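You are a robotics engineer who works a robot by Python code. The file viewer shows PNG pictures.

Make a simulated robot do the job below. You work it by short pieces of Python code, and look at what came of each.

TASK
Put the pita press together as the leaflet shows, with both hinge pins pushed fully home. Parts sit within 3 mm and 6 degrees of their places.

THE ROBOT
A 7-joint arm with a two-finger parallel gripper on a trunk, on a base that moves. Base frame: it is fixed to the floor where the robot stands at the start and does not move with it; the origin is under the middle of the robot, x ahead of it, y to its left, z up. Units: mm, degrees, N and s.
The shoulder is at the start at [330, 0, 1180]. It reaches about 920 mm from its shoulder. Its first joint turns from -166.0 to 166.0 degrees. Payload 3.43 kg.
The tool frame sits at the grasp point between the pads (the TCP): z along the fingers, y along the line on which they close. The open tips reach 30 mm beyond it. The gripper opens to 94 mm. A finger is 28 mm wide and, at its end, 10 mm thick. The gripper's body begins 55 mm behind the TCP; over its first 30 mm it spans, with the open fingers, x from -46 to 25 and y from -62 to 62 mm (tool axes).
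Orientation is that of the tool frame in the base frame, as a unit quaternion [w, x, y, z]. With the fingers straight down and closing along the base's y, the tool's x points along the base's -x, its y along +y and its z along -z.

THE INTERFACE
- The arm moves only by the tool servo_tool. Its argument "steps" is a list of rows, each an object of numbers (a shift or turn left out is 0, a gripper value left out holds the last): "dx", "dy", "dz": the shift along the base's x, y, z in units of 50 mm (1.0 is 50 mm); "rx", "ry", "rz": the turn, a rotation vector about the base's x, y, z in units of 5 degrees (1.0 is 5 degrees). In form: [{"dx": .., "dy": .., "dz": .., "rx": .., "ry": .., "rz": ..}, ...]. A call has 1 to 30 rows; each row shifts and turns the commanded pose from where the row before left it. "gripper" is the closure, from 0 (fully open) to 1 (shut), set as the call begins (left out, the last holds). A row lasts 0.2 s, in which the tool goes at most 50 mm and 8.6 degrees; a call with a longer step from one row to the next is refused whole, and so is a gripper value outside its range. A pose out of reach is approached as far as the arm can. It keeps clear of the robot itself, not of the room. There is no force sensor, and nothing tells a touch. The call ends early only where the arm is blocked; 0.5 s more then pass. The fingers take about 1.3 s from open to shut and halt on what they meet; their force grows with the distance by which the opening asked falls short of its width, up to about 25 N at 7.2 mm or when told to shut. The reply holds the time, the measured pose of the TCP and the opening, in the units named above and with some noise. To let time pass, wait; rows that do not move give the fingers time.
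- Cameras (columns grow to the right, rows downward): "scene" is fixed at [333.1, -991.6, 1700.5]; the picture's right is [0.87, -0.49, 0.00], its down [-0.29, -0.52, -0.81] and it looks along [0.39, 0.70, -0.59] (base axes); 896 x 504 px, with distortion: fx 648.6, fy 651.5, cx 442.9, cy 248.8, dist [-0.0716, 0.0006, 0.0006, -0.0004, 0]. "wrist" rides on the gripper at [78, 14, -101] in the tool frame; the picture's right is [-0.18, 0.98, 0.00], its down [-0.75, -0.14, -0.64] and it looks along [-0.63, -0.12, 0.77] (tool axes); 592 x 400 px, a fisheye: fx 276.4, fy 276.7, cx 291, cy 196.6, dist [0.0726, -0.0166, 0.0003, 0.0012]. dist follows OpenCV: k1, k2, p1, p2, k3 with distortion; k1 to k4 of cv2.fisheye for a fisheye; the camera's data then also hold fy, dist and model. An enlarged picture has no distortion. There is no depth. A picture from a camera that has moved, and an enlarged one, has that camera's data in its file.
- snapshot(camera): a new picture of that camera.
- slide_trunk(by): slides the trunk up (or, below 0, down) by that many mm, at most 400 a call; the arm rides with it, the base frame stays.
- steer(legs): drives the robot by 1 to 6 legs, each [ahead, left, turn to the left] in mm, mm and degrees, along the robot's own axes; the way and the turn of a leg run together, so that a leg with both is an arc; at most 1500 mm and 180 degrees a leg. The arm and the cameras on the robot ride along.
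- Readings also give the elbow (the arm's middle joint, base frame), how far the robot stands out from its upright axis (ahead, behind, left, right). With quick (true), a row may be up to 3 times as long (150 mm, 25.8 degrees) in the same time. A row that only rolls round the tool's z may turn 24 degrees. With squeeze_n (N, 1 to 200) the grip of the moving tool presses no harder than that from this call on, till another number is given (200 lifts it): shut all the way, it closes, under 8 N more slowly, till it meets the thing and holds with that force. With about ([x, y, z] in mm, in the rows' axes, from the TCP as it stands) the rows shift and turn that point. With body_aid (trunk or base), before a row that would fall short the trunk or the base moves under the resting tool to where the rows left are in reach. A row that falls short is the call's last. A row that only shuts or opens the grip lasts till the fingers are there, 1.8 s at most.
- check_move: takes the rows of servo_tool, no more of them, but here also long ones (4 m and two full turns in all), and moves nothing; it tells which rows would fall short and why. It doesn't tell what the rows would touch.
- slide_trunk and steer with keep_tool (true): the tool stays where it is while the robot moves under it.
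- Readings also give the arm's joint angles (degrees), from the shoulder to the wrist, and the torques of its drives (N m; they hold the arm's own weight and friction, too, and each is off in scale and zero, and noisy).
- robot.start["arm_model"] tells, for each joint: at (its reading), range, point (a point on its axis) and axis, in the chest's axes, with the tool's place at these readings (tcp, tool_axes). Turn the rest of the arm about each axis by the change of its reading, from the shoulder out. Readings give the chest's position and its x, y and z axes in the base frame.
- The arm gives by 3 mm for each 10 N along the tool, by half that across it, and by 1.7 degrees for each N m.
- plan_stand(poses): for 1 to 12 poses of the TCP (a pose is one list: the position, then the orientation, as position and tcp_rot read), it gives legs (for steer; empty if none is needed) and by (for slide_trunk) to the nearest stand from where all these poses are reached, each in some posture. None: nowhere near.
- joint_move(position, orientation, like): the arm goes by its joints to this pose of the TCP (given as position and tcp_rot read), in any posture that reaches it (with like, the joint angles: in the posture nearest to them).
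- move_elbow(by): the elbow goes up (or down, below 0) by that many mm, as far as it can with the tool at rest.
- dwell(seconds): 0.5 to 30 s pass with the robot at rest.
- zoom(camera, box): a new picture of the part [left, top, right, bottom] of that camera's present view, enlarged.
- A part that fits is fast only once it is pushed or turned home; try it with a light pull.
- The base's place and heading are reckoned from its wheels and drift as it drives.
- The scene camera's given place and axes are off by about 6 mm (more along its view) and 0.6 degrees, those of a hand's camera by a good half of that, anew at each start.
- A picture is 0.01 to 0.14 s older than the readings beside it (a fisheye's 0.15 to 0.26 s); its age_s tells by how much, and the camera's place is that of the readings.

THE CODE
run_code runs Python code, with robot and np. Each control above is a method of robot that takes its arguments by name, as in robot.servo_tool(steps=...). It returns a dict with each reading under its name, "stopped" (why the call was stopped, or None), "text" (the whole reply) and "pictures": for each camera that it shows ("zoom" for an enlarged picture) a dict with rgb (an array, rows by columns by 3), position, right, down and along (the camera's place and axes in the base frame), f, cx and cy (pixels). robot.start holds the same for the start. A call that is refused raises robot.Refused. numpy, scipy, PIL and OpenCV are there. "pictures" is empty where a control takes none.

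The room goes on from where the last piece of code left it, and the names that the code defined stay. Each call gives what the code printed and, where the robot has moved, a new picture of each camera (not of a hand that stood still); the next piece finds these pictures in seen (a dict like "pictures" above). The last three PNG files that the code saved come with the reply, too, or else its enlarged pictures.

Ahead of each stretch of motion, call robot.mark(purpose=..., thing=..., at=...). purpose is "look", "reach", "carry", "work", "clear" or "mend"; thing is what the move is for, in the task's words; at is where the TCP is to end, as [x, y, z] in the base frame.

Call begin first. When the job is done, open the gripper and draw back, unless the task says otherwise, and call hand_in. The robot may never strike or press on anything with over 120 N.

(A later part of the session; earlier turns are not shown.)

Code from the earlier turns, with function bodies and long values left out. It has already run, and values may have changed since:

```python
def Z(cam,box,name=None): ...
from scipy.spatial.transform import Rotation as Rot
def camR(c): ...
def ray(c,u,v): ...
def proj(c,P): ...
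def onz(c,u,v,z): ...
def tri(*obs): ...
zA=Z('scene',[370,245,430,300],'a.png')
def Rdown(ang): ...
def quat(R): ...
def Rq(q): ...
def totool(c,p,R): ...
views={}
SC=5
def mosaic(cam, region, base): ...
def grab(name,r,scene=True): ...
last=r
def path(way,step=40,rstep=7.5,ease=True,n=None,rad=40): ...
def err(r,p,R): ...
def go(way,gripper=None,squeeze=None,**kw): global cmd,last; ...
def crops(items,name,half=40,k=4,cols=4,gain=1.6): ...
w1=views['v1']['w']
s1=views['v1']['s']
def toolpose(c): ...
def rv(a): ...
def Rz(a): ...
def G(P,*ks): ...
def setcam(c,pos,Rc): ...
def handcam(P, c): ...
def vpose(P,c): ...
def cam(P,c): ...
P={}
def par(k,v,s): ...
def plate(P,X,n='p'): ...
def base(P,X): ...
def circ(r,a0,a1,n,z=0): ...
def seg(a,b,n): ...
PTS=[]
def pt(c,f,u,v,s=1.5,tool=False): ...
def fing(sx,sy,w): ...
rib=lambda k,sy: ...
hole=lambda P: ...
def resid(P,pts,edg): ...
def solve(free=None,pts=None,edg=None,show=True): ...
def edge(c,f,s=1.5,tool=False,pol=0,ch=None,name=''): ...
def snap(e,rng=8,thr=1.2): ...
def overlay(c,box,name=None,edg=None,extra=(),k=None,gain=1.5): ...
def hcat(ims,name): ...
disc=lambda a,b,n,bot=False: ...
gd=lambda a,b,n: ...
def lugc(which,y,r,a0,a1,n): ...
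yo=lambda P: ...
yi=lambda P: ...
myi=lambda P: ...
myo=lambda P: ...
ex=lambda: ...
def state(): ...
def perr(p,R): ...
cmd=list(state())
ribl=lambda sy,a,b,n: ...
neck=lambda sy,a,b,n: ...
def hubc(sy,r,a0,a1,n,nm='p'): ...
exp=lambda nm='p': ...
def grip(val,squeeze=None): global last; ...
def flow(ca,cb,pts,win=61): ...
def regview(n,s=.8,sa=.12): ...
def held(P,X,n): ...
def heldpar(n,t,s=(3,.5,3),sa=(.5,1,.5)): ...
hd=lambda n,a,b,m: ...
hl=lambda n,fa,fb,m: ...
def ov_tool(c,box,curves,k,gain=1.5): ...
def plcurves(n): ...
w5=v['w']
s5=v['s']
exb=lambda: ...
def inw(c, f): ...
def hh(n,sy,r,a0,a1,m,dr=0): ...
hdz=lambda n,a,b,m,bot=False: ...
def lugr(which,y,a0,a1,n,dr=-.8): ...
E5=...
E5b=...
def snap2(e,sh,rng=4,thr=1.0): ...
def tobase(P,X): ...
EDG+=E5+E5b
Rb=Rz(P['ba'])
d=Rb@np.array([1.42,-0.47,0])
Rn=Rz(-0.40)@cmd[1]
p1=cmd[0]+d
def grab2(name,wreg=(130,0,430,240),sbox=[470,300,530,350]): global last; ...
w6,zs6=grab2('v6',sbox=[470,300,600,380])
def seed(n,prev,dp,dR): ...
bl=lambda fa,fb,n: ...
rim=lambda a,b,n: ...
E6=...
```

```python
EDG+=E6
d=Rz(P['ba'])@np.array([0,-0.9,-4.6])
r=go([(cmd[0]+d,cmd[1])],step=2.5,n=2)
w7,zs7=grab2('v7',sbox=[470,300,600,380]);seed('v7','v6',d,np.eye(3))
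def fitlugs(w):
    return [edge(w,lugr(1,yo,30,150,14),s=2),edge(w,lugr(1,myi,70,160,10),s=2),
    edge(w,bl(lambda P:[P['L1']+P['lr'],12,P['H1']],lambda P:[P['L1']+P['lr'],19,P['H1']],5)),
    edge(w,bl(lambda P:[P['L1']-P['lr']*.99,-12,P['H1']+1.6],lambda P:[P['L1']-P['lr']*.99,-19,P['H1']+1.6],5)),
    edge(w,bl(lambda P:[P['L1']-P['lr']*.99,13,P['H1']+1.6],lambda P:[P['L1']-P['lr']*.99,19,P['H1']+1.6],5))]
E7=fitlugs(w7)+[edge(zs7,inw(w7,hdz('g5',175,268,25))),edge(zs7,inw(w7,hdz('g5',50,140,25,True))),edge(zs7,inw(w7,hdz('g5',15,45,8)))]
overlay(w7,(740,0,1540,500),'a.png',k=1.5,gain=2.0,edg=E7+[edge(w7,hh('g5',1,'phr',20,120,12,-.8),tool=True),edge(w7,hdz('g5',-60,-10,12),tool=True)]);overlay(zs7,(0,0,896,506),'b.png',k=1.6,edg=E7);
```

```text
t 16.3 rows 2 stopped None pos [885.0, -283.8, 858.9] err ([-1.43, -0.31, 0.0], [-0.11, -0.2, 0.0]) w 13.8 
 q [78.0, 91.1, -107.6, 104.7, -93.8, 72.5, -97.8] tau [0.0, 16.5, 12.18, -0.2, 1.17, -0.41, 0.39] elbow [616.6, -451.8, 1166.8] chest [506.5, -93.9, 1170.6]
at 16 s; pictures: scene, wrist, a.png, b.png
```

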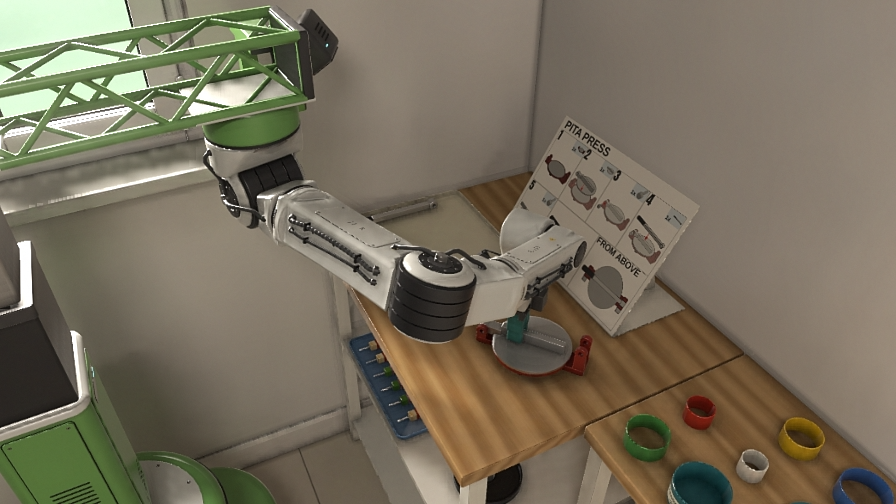

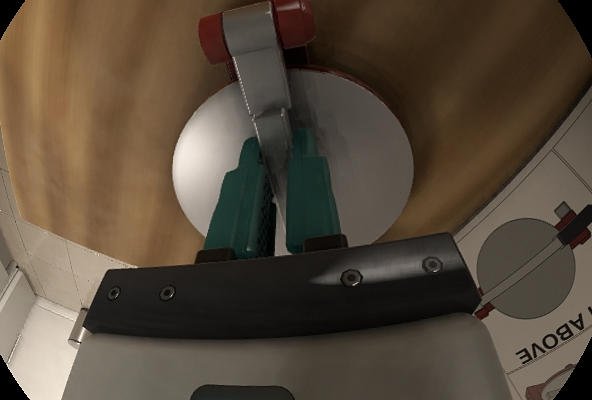

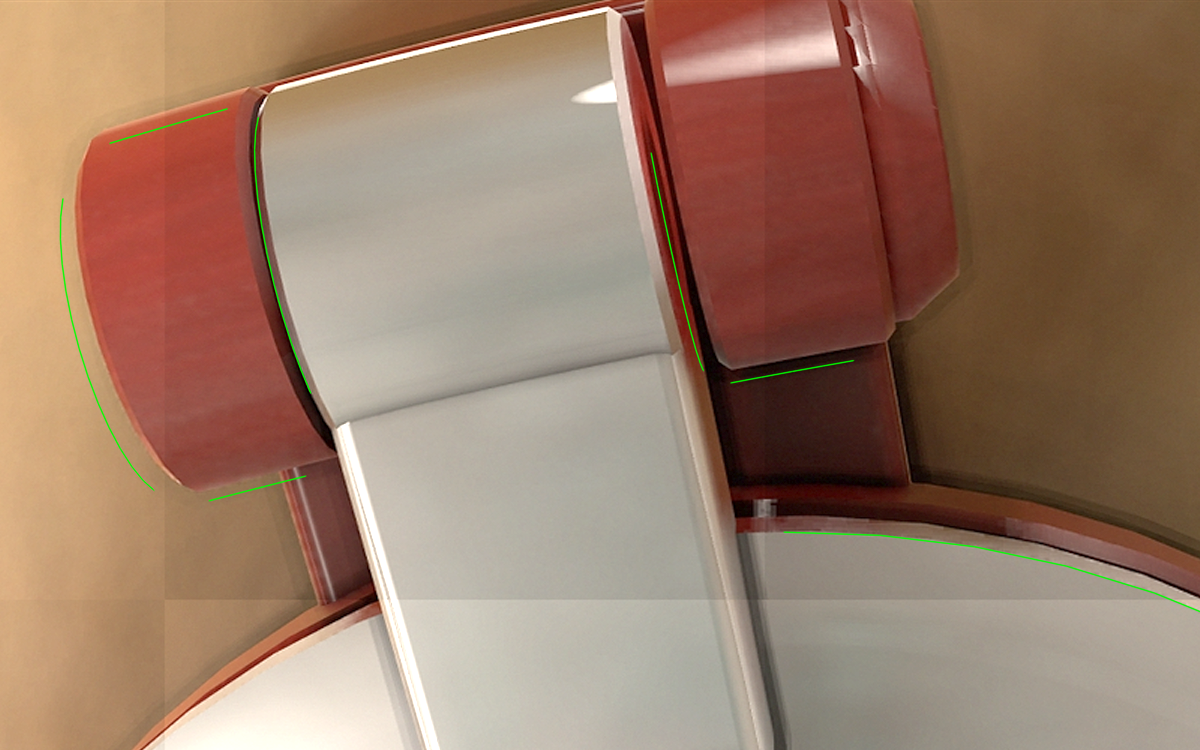

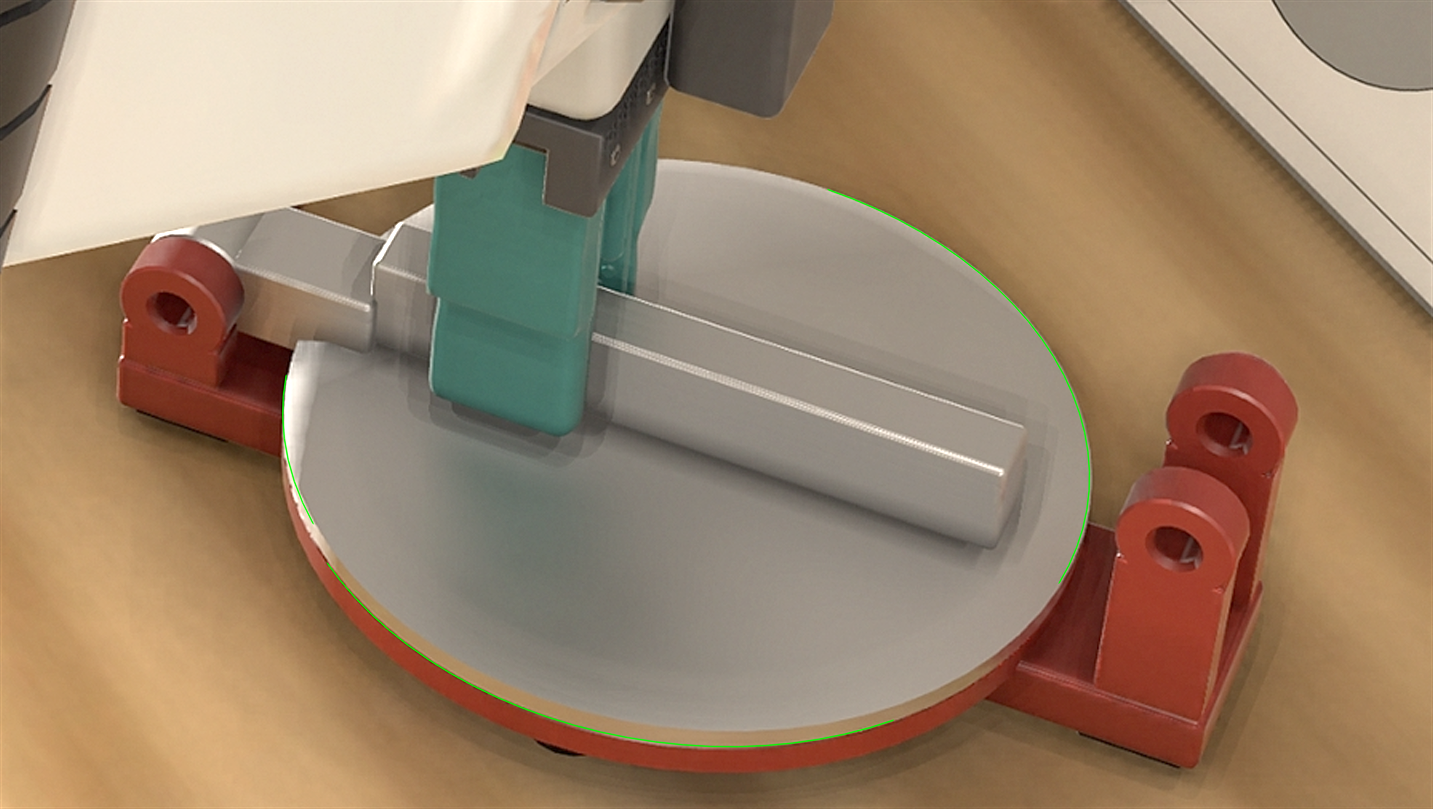

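```python
for e,sh in zip(E7,[(9,-9),(9,-9),(3,-8),(5,-10),(5,-10),(0,0),(0,0),(0,0)]):snap2(e,sh,4)
vk=lambda n:[n+k for k in 'xyzabc']
solve(free=vk('v7'),pts=PTS[:1],edg=E7,show=False)
for e in E7:snap(e,3,1.0)
solve(edg=EDG+E7,show=False)
print('hub in base',tobase(P,inw(w7,hh('g5',0,0,0,0,1))(P)),'disc bottom centre',tobase(P,inw(w7,lambda P:held(P,[0,0,-P['pt']],'g5'))(P)),P['L1'],P['H1'])
for n in('v5','v6','v7'):
    p,R=vpose(P,views[n]['w']);print(n,p,np.degrees(Rot.from_matrix(R@Rdown(P['ba']).T).as_rotvec()))
print(cmd[0])
overlay(w7,(740,0,1540,500),'a.png',k=1.5,gain=2.0,edg=E7);
```

```text
hub in base [[95.55  0.91 10.78]] disc bottom centre [[-0.55  0.92  0.67]] 96.12044643971794 11.28254811638918
v5 [ 886.06 -285.28  891.8 ] [-0.02  0.01  0.26]
v6 [ 884.64 -284.37  863.24] [-0.02 -0.28 -0.17]
v7 [ 885.09 -284.81  859.5 ] [-0.08 -0.18 -0.17]
[ 886.43 -283.49  858.9 ]
at 16 s; pictures: a.png
```

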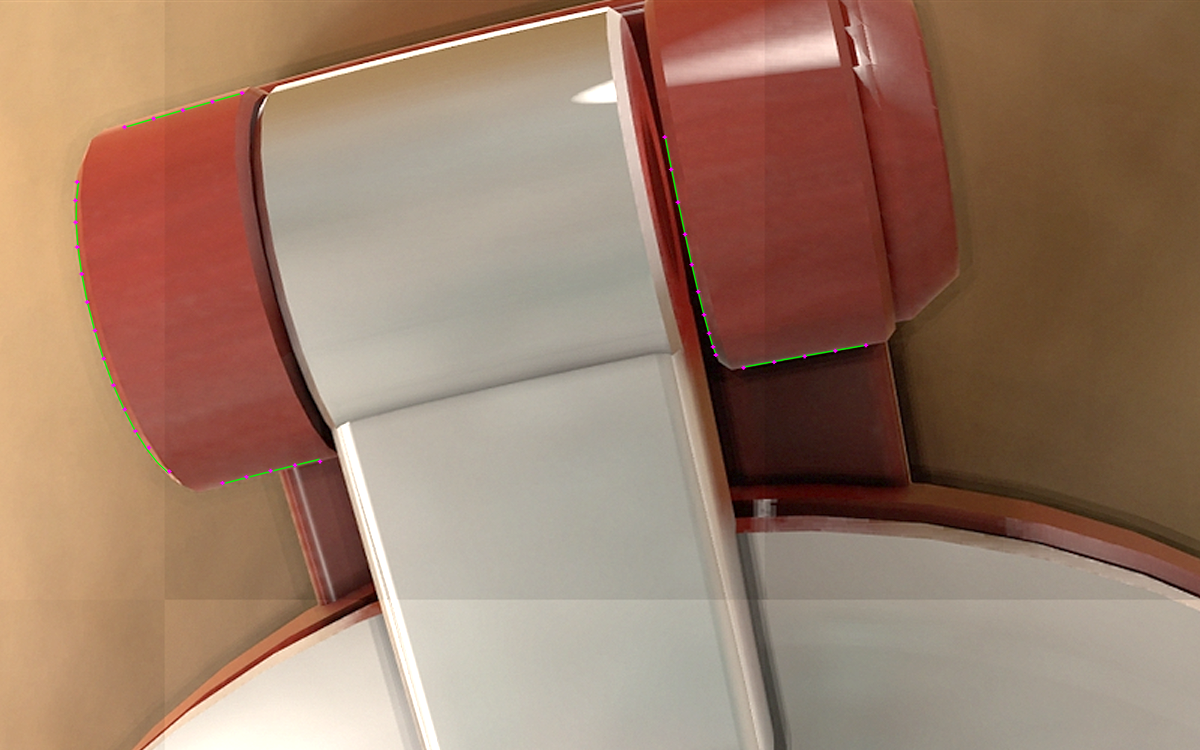

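```python
EDG+=E7
for n,(a,b) in {'A':((w1,1040,175),(s1,272,439)),'B':((w1,838,218),(s1,328,526))}.items():
    X,_=tri((cam(P,a[0]),*a[1:]),(cam(P,b[0]),*b[1:]));print(n,X,_)
    for k,x in zip('xyz',X):par(n+k,x,5)
    par(n+'a',-3.5,3)
par('nR',10.5,1.5);par('nL',17,3);par('nr',4,.7);par('nl',43,5);par('ntr',2,1);par('ntl',4,2)
def pinT(n): return lambda P:(G(P,n+'x',n+'y',n+'z'),Rz(P[n+'a']))
def val(P,x): return P[x] if isinstance(x,str) else (x(P) if callable(x) else x)
def sil(c,T,r,x0,x1,side,m,tool=False):
    def f(P):
        o,R=T(P);C=(handcam(P,c) if tool else cam(P,c))['position'];l=R.T@(C-o);d=np.hypot(l[1],l[2]);rr=val(P,r)
        a=np.arctan2(l[2],l[1])+side*np.arccos(rr/d)
        return seg([val(P,x0),rr*np.cos(a),rr*np.sin(a)],[val(P,x1),rr*np.cos(a),rr*np.sin(a)],m)@R.T+o
    return f
def ring(T,r,x,a0,a1,m):
    def f(P):
        o,R=T(P);a=np.radians(np.linspace(a0,a1,m));rr=val(P,r)
        return np.c_[np.full(m,val(P,x)),rr*np.cos(a),rr*np.sin(a)]@R.T+o
    return f
def pinedges(c,T,tool=False,face=(0,345),sh=(20,160),shaft=(8,20),s=1.5,head=True):
    E=[]
    for sd in(1,-1):
        if head:E.append(edge(c,sil(c,T,'nR',lambda P:-P['nL']+3,-2,sd,5,tool),tool=tool,s=s))
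        E.append(edge(c,sil(c,T,'nr',shaft[0],shaft[1],sd,6,tool),tool=tool,s=s))
    if face:E.append(edge(c,ring(T,lambda P:P['nR']-1.5,lambda P:-P['nL'],*face,16),tool=tool,s=s))
    if sh:E.append(edge(c,ring(T,'nR',0,*sh,10),tool=tool,s=s))
    return E
EP=[]
for n in'AB':
    EP+=pinedges(w1,pinT(n),face=(200,340))+pinedges(zA,pinT(n),sh=(70,200),shaft=(8,20),face=(0,345))
tip=lambda T:ring(T,'ntr','nl',0,360,12)
hcat([overlay(w1,(760,90,1140,370),k=2.2,edg=EP,extra=[tip(pinT(n))(P) for n in'AB']),overlay(zA,(240,120,640,440),k=2,edg=EP,extra=[tip(pinT(n))(P) for n in'AB'])],'a.png')
```

```text
A [770.05  40.24 812.6 ] [0.43586320905849035, 0.4358632090585051]
B [766.53 -24.09 811.65] [0.05287913271001056, 0.05287913271009391]
at 16 s; pictures: a.png
```

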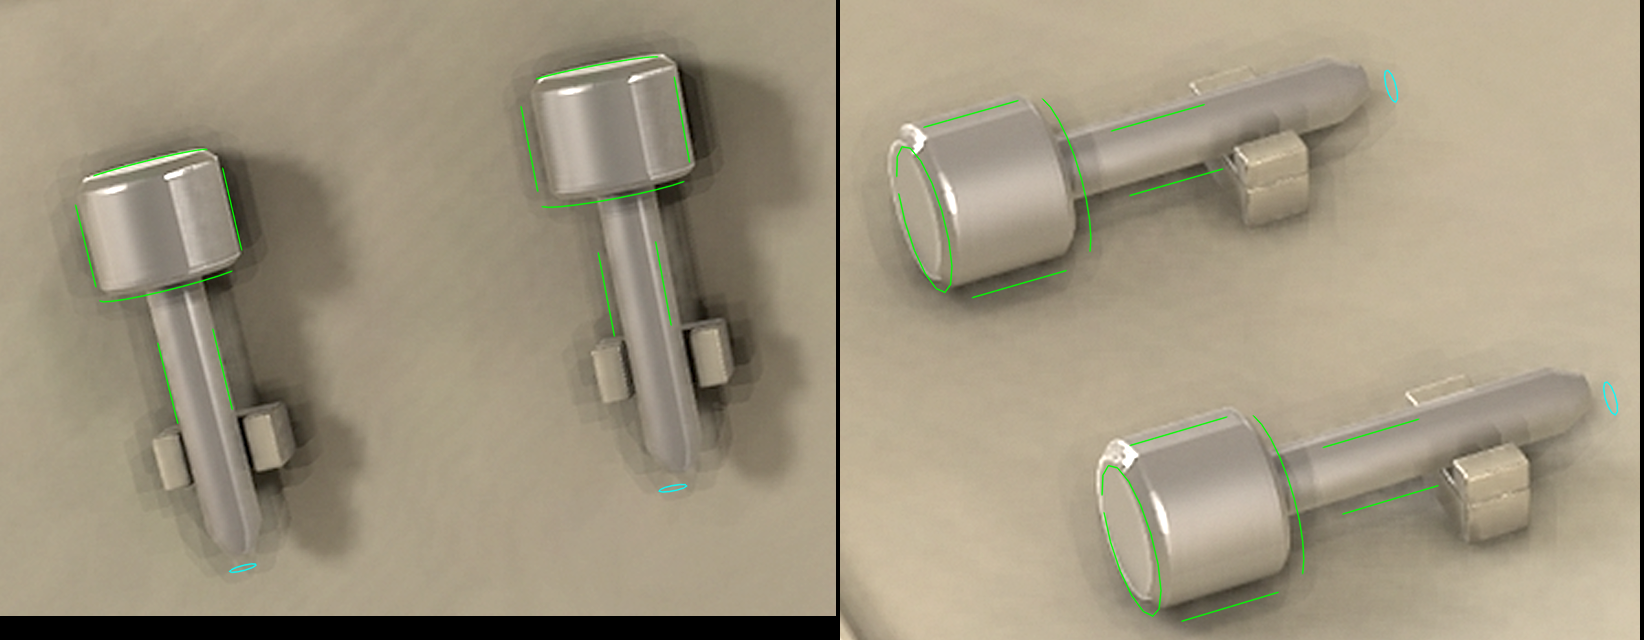

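```python
ax=lambda T,x:ring(T,0,x,0,0,1)
mL=lambda P:-P['nL']
for n,o in{'A':[(w1,'nl',1068,303.5),(w1,mL,1033.2,120.9),(zA,'nl',501,160),(zA,mL,278.5,226.5)],'B':[(w1,'nl',867.5,340),(w1,mL,826.4,165.5),(zA,'nl',611.5,314.5),(zA,mL,383.5,387.5)]}.items():
    for c,x,u,vv in o: pt(c,ax(pinT(n),x),u,vv,1.5)
pk=[n+k for n in'AB' for k in'xyza']+['nR','nL','nr','nl']
P['nR']=10;P['nL']=16;P['nl']=41.5
solve(free=[n+k for n in'AB' for k in'xyza']+['nl'],pts=PTS[-8:],edg=[])
EP=[]
for n in'AB':
    EP+=pinedges(w1,pinT(n),face=None,sh=(50,130),shaft=(3,20))+pinedges(zA,pinT(n),sh=(70,170),shaft=(5,18),face=None)
for e in EP:snap(e,3,1.0)
solve(edg=EDG+EP)
hcat([overlay(w1,(760,90,1140,370),k=2.2,edg=EP,extra=[tip(pinT(n))(P) for n in'AB']),overlay(zA,(240,120,640,440),k=2,edg=EP,extra=[tip(pinT(n))(P) for n in'AB'])],'a.png')
```

```text
rms 0.58 Ax=768.90(0.27) Ay=41.51(0.30) Az=813.12(0.39) Aa=-3.02(0.50) Bx=765.31(0.28) By=-23.61(0.34) Bz=812.91(0.42) Ba=-2.99(0.57) nl=41.34(0.31)
rms 0.42 hx=-2.62(0.47) hy=3.97(0.27) hz=4.50(0.69) ha=-0.19(0.08) hb=0.20(0.11) hc=-0.00(0.09) sx=-1.48(2.24) sy=-2.85(1.95) sz=-5.52(2.33) sa=-0.32(0.08) sb=0.16(0.10) sc=0.13(0.09) fz=29.96(0.30) fw=13.70(0.13) fg=0.94(0.20) px=951.77(0.46) py=80.89(0.51) pz=808.11(0.84) pa=79.21(0.20) pr=75.14(0.13) pt=3.89(0.29) ribh=22.49(0.46) ribw=7.13(0.53) r0=-61.82(0.38) r1=62.18(0.45) ph=96.12(0.18) phz=5.93(0.36) phw=9.88(0.05) bx=903.66(0.47) by=-309.90(0.59) bz=820.14(0.80) ba=124.86(0.13) br=71.03(0.12) L1=96.11(0.17) L2=96.41(0.28) H1=11.37(0.29) H2=35.63(0.43) yo=20.92(0.20) yi=10.68(0.20) lr=10.75(0.04) hr=5.41(0.06) y0=0.00(0.05) nh=15.00(3.00) phr=11.23(0.09) g4x=-32.00(3.00) g4y=0.00(0.50) g4z=37.30(3.00) g4a=0.00(0.50) g4b=0.00(1.00) g4c=0.00(0.50) g5x=-31.68(0.39) g5y=0.00(0.13) g5z=34.82(0.69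) g5a=0.11(0.11) g5b=0.36(0.14) g5c=-0.16(0.10) rr=75.50(1.50) rz=-1.50(1.50) rzb=-10.00(3.00) Ax=768.90(0.46) Ay=41.61(0.53) Az=813.28(0.88) Aa=-3.15(0.33) Bx=765.28(0.43) By=-23.40(0.53) Bz=813.15(0.85) Ba=-3.40(0.34) nR=9.87(0.07) nL=15.88(0.22) nr=3.88(0.07) nl=41.39(0.24) ntr=2.00(1.00) ntl=4.00(2.00)
at 16 s; pictures: a.png
```

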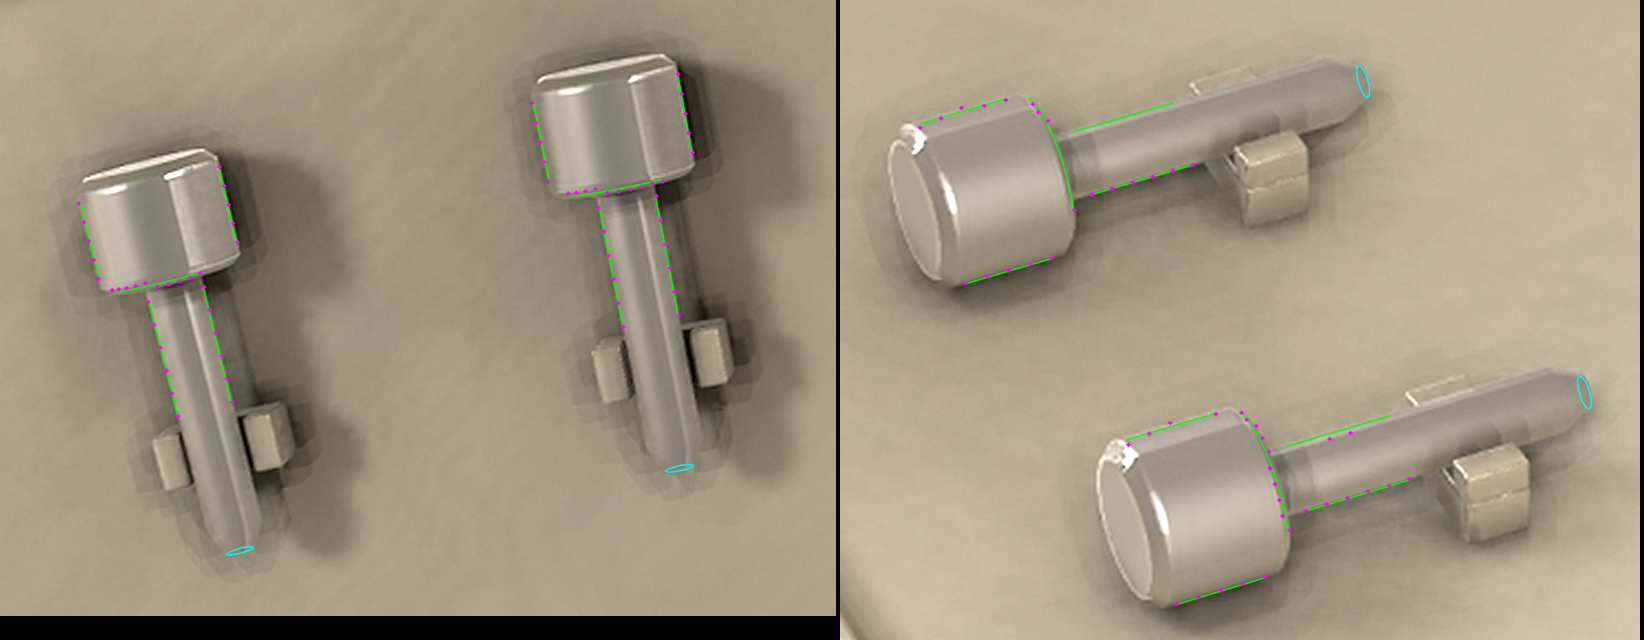

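```python
EDG+=EP
robot.mark(purpose='clear',thing='top plate',at=(cmd[0]+[0,0,45]).tolist())
r=grip(0.53)
def pingrasp(n):
    o,R=pinT(n)(P);return o+R@[-15.8,0,0]+[0,0,23.2],Rdown(P[n+'a']+180)
gB,RB=pingrasp('B');print(gB)
robot.mark(purpose='reach',thing='first hinge pin',at=gB.tolist())
r=go([(cmd[0]+[0,0,55],cmd[1]),(gB+[0,0,70],RB),(gB+[0,0,28],RB)],step=36,rad=30)
w8,zs8=grab2('v8',wreg=(180,20,380,220),sbox=[470,300,600,380])
E8=pinedges(w8,pinT('B'),face=(0,345),sh=(30,150),shaft=(6,20))
overlay(w8,(800,200,1600,1000),'a.png',k=1.2,gain=2.0,edg=E8,extra=[tip(pinT('B'))(P)]);overlay(zs8,(0,0,896,506),'b.png',k=1.3);
```

```text
t 17.3 w 44.1 pos [884.5, -284.6, 858.6] None tau [-0.53, 16.11, 11.1, -0.02, 1.03, -0.24, 0.43]
[749.51 -22.46 836.35]
t 20.5 rows 13 stopped None pos [748.9, -21.8, 863.1] err ([-0.61, 0.66, -1.25], [0.34, -0.01, -0.16]) w 44.1 
 q [47.1, 89.4, -109.9, 136.7, -105.2, 76.7, -85.5] tau [-0.41, 12.54, 9.41, 1.45, 1.12, -0.26, 0.36] elbow [779.5, -343.9, 1153.1] chest [506.4, -93.8, 1170.3]
at 20 s; pictures: scene, wrist, a.png, b.png
```

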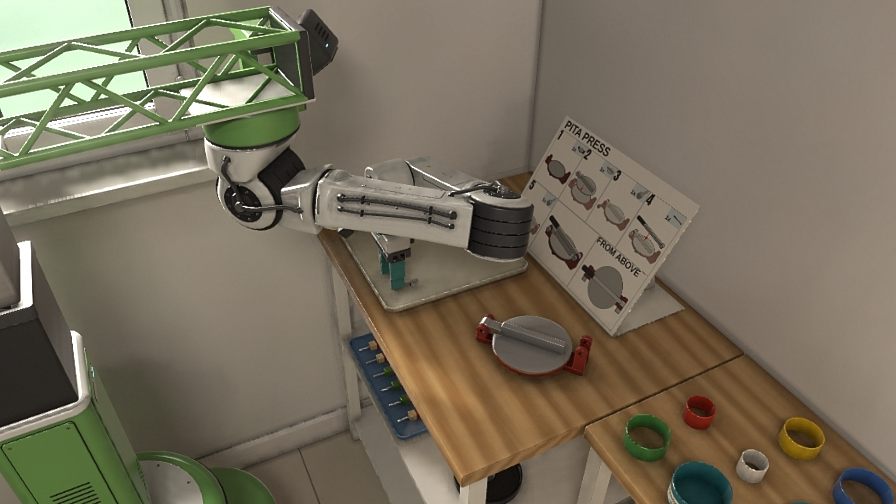

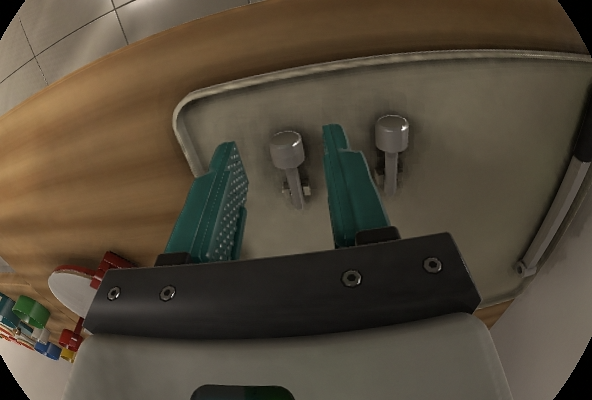

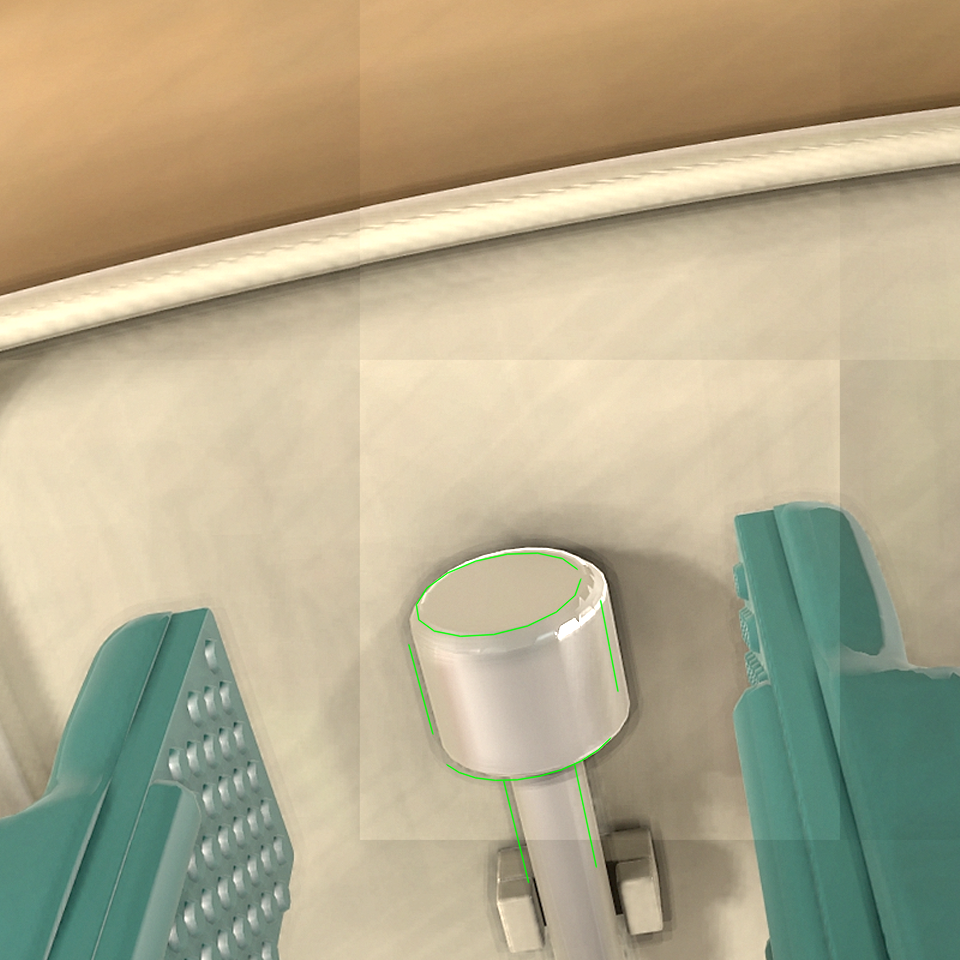

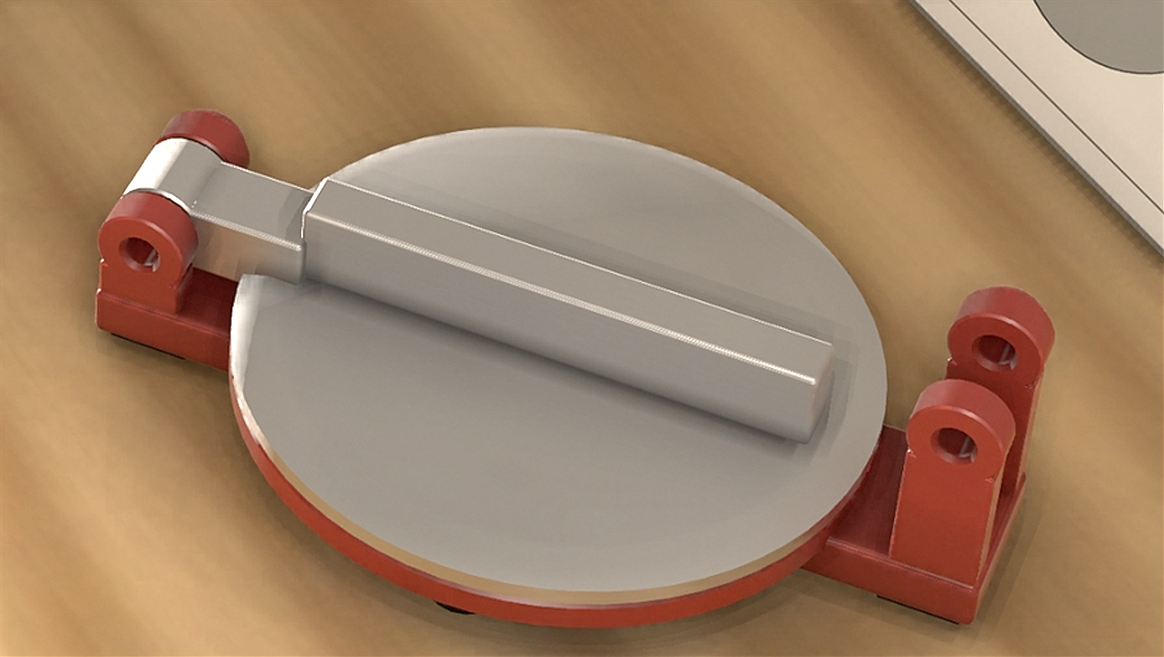

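```python
w8,zs8b=grab2('v8',wreg=(40,0,560,280),sbox=[365,245,435,305])
E8=pinedges(w8,pinT('B'),face=(0,345),sh=(30,150),shaft=(8,16))+pinedges(w8,pinT('A'),face=(0,345),sh=(30,150),shaft=(8,16))
for e in E8:snap2(e,(5,-2),5)
solve(free=vk('v8'),pts=PTS[:1],edg=E8,show=False)
for e in E8:snap(e,3,1.0)
pt(w8,fing(1,-1,44.1),800+208/1.2,200+607/1.2,1.5,True);pt(w8,fing(1,1,44.1),800+734/1.2,200+515/1.2,1.5,True)
solve(edg=EDG+E8)
overlay(w8,(900,500,2000,1150),'a.png',k=1.3,gain=1.6,edg=E8,extra=[tip(pinT(n))(P) for n in 'AB'])
p,R=vpose(P,w8);print(p,np.degrees(Rot.from_matrix(R@RB.T).as_rotvec()),cmd[0])
fo=lambda w,sy:np.array([[14,sy*w/2,0],[14,sy*w/2,30],[-14,sy*w/2,30],[-14,sy*w/2,0]])
overlay(zs8b,(200,0,750,506),'b.png',k=2,extra=[fo(44.1+20,-1)@R.T+p,fo(44.1+2,1)@R.T+p])
_=Z('wrist',[470,120,592,350],'c.png');zwall=_
```

```text
rms 0.42 hx=-2.80(0.41) hy=4.00(0.25) hz=4.84(0.61) ha=-0.18(0.08) hb=0.21(0.10) hc=0.02(0.08) sx=-1.26(2.15) sy=-3.14(1.86) sz=-5.64(2.28) sa=-0.30(0.08) sb=0.19(0.10) sc=0.13(0.09) fz=29.95(0.30) fw=13.65(0.12) fg=0.80(0.16) px=951.75(0.43) py=80.91(0.46) pz=807.81(0.74) pa=79.19(0.20) pr=75.14(0.12) pt=3.89(0.28) ribh=22.50(0.46) ribw=7.14(0.53) r0=-61.82(0.38) r1=62.18(0.45) ph=96.13(0.18) phz=5.92(0.35) phw=9.88(0.05) bx=903.61(0.45) by=-309.97(0.54) bz=819.82(0.73) ba=124.84(0.13) br=71.03(0.12) L1=96.11(0.17) L2=96.44(0.27) H1=11.39(0.28) H2=35.63(0.43) yo=20.92(0.20) yi=10.68(0.20) lr=10.75(0.04) hr=5.41(0.06) y0=0.00(0.05) nh=15.00(3.00) phr=11.23(0.09) g4x=-32.00(3.00) g4y=0.00(0.50) g4z=37.30(3.00) g4a=0.00(0.50) g4b=0.00(1.00) g4c=0.00(0.50) g5x=-31.87(0.33) g5y=-0.04(0.12) g5z=35.16(0.61) g5a=0.12(0.10) g5b=0.37(0.14) g5c=-0.14(0.09) rr=75.50(1.50) rz=-1.50(1.50) rzb=-10.00(3.00) Ax=768.82(0.42) Ay=41.66(0.44) Az=813.09(0.76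) Aa=-3.08(0.19) Bx=765.20(0.39) By=-23.33(0.43) Bz=812.93(0.74) Ba=-3.22(0.20) nR=9.96(0.04) nL=15.74(0.08) nr=3.98(0.04) nl=41.46(0.23) ntr=2.00(1.00) ntl=4.00(2.00)
[749.16 -22.79 863.68] [ 0.27 -0.04 -0.18] [749.51 -22.46 864.35]
at 20 s; pictures: a.png, b.png, c.png
```

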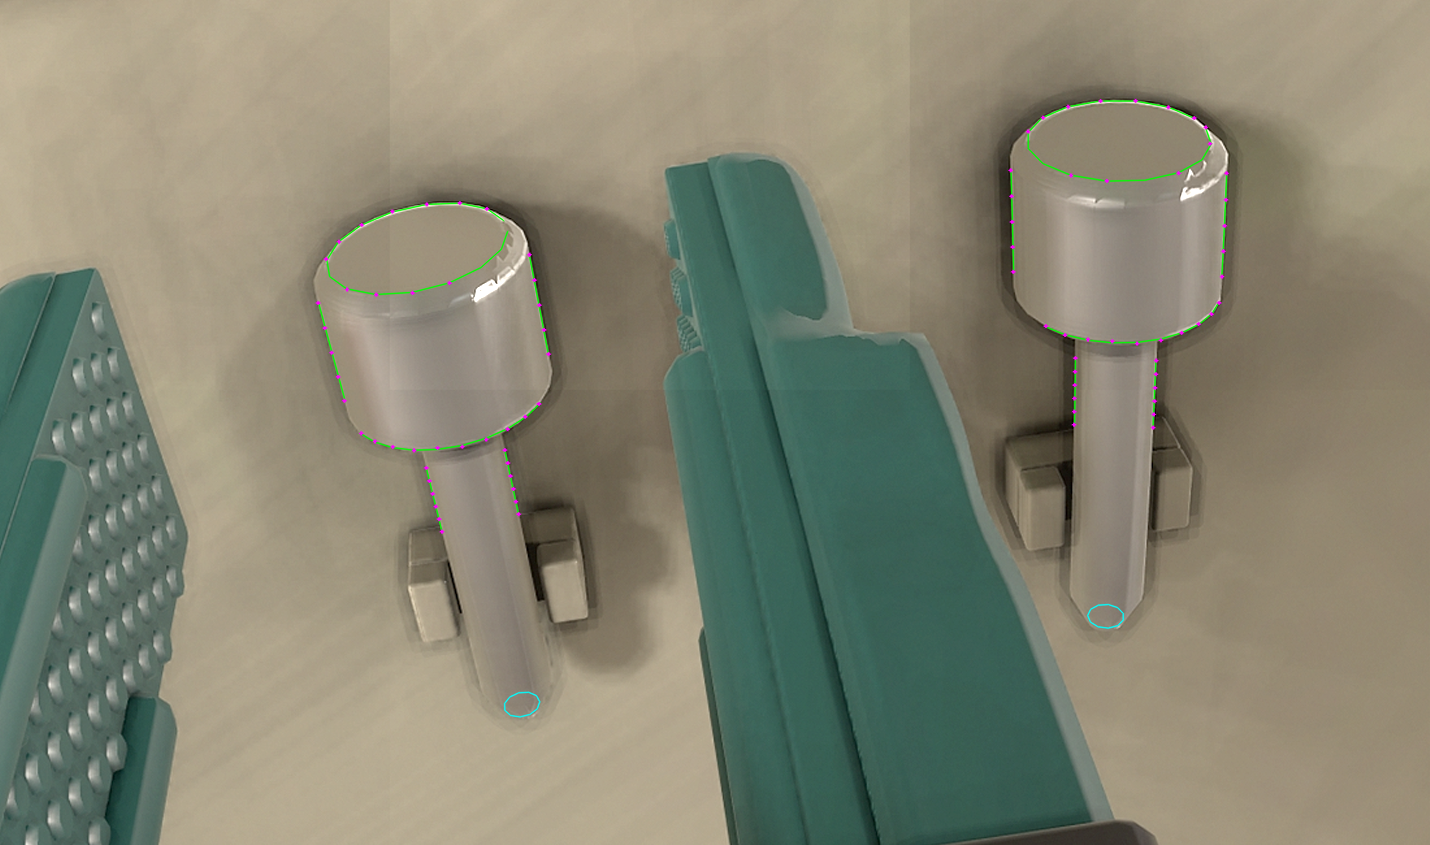

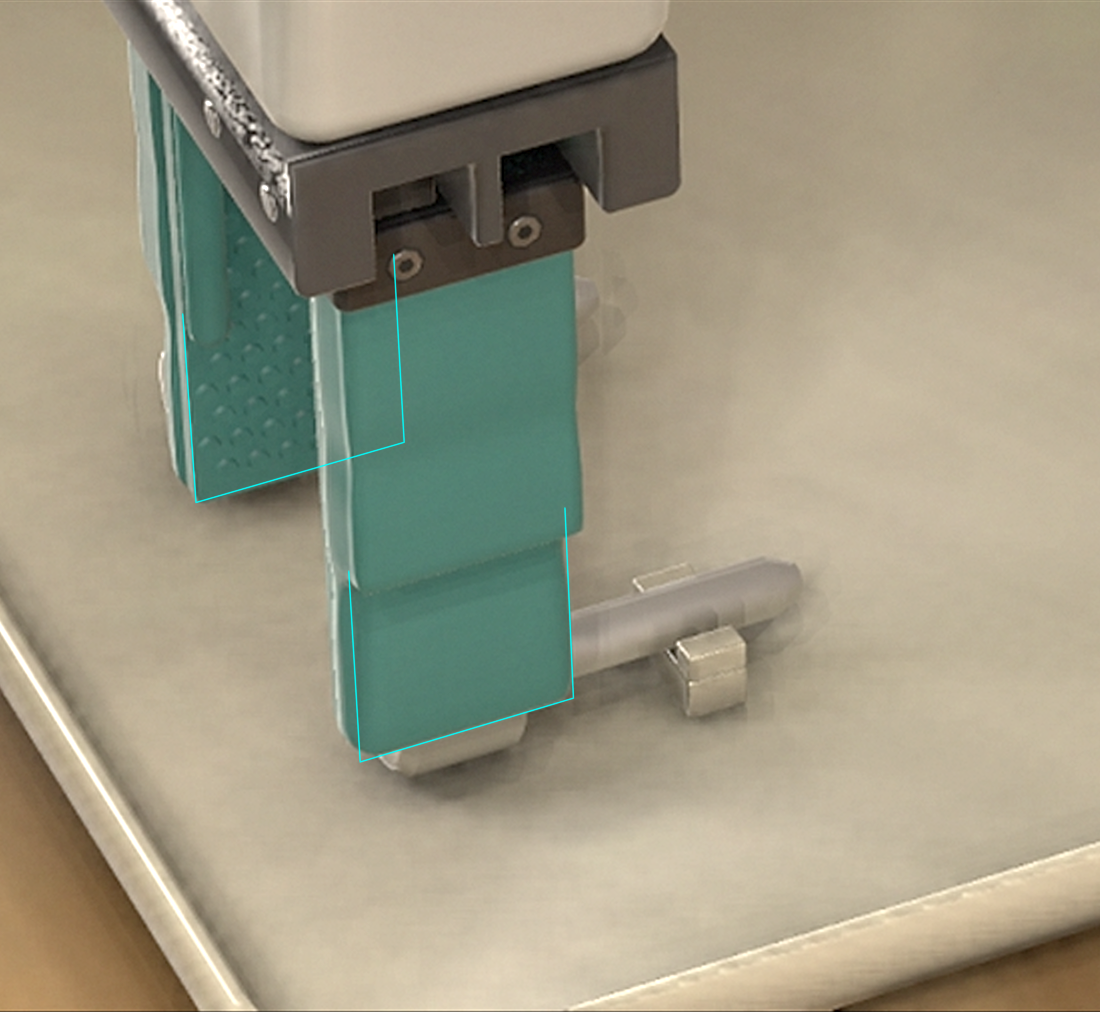

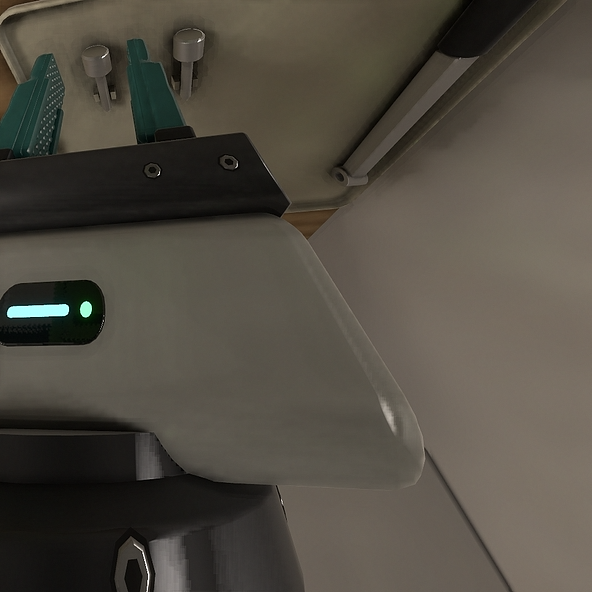

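```python
EDG+=E8
gB,RB=pingrasp('B');p,R=vpose(P,w8);d=gB-p;print(d)
r=go([(cmd[0]+d,cmd[1])],step=12,n=3)
r=grip(1.0)
w9,zs9=grab2('v9',wreg=(180,60,420,280),sbox=[365,245,435,305]);seed('v9','v8',d,np.eye(3))
E9=pinedges(w9,pinT('B'),face=(0,345),sh=(30,150),shaft=(8,30))+pinedges(w9,pinT('A'),face=(0,345),sh=(30,150),shaft=(8,16))
overlay(w9,(900,500,1900,1300),'a.png',k=1.3,gain=1.8,edg=E9,extra=[tip(pinT(n))(P) for n in 'AB']);overlay(zs9,(200,0,750,506),'b.png',k=1.6);
```

```text
[  0.27   0.35 -27.55]
t 21.4 rows 3 stopped None pos [747.2, -22.4, 837.6] err ([-2.58, -0.29, 0.8], [0.34, -0.12, -0.16]) w 44.1 
 q [46.4, 87.0, -113.6, 135.0, -109.4, 75.4, -85.2] tau [-0.35, 12.16, 8.82, 2.04, 1.18, -0.26, 0.37] elbow [781.7, -340.4, 1137.1] chest [506.4, -93.8, 1170.3]
t 22.6 w 18.9 pos [747.5, -22.4, 837.8] None tau [-0.53, 12.72, 9.03, 2.05, 1.1, -0.23, 0.34]
at 23 s; pictures: scene, wrist, a.png, b.png
```

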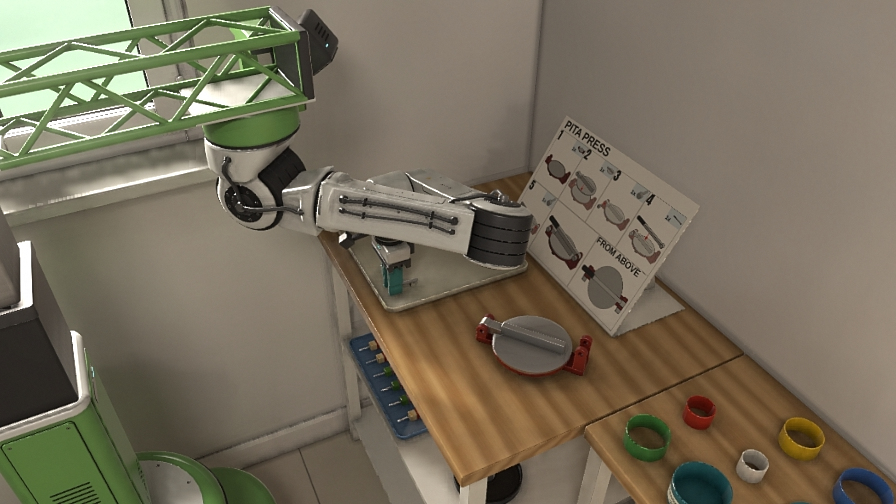

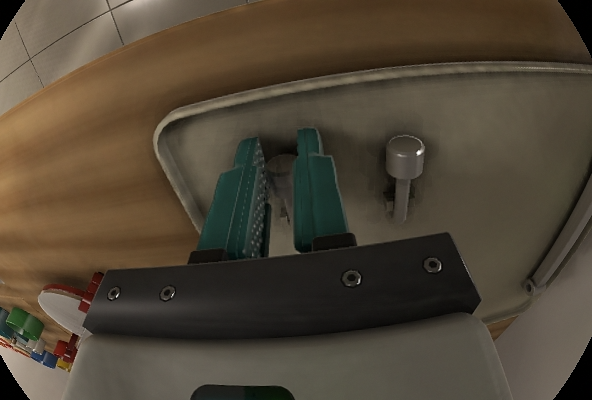

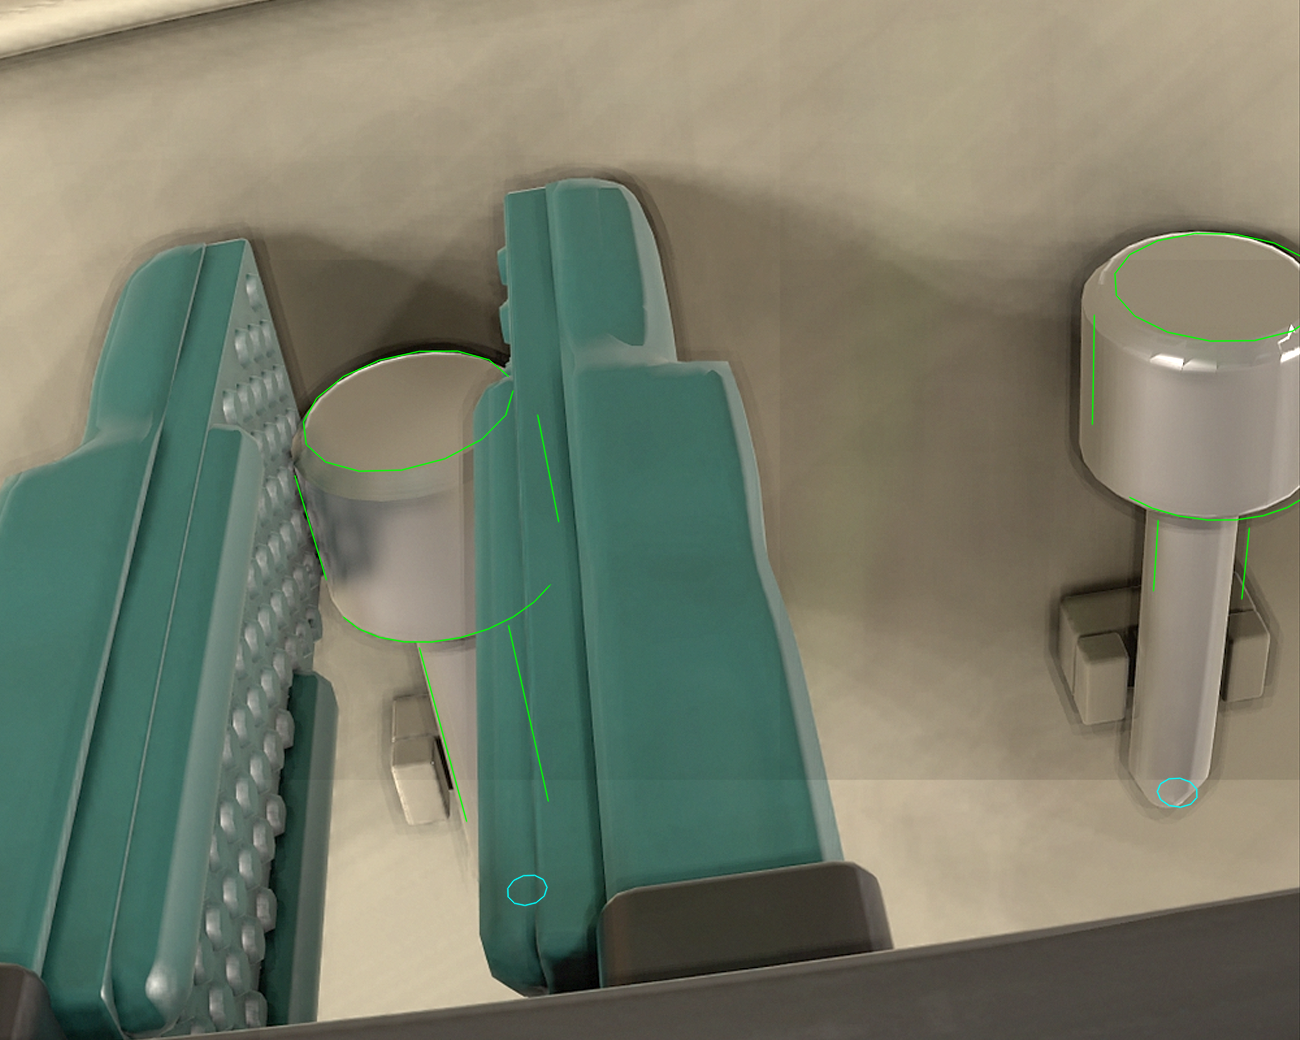

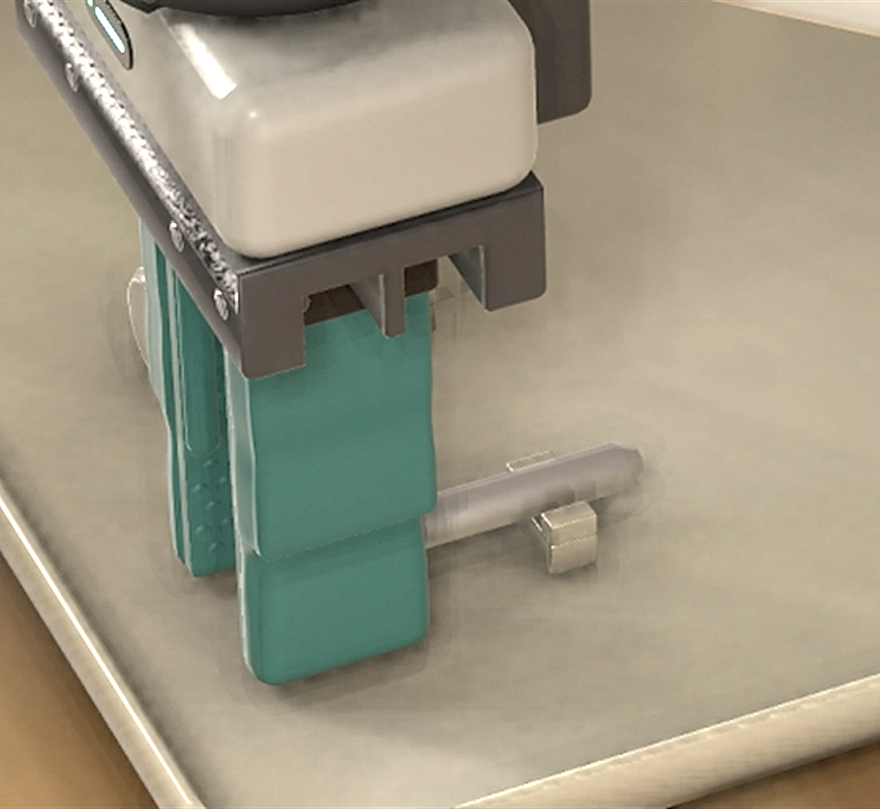

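```python
def hpin(n): return lambda P:(G(P,n+'x',n+'y',n+'z'),rv(G(P,n+'a',n+'b',n+'c'))@np.diag([-1,1,-1.]))
def wT(c,T):
    def f(P):
        p,R=vpose(P,c);o,Q=T(P);return R@o+p,R@Q
    return f
def hpinpar(n,t=(-15.8,0,23.2)):
    for k,x,q in zip('xyz',t,(2,.2,2)):par(n+k,x,q)
    for k,q in zip('abc',(.01,1,.4)):par(n+k,0,q)
hpinpar('n9');T9=hpin('n9')
def heldpin_edges(w,T): return [edge(w,ring(T,lambda P:P['nR']-1.5,mL,130,330,16),tool=True),edge(w,ring(T,'nR',0,75,140,10),tool=True),edge(w,sil(w,T,'nr',10,28,1,8,True),tool=True)]
E9=pinedges(w9,pinT('A'),face=(0,345),sh=(30,150),shaft=(8,30))
for e in E9:snap2(e,(-10,0),5)
solve(free=vk('v9'),pts=PTS[:1],edg=E9,show=False)
for e in E9:snap(e,3,1.0)
E9b=heldpin_edges(w9,T9)+[edge(zs9,sil(zs9,wT(w9,T9),'nr',4,20,-1,8)),edge(zs9,sil(zs9,wT(w9,T9),'nr',4,18,1,8))]
par('fo',10,1)
def fout(w,sy): # outer bottom edge of a finger
    return lambda P:seg([-9,sy*(w/2+P['fo']-1),P['fz']-.3],[9,sy*(w/2+P['fo']-1),P['fz']-.3],8)
def fside(w,sy,sx,fy): return lambda P:seg([sx*14,sy*(w/2+fy),12],[sx*14,sy*(w/2+fy),26],6)
E9c=[edge(zs9,inw(w9,fout(18.9,-1))),edge(zs9,inw(w9,fside(18.9,-1,-1,8.5))),edge(zs8b,inw(w8,fout(44.1,-1)))]
hcat([overlay(w9,(1050,700,1400,1250),k=1.8,gain=1.8,edg=E9b),overlay(zs9,(300,230,640,450),k=3,edg=E9b+E9c,extra=[tip(wT(w9,T9))(P)])],'a.png')
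```

```text
at 23 s; pictures: a.png
```

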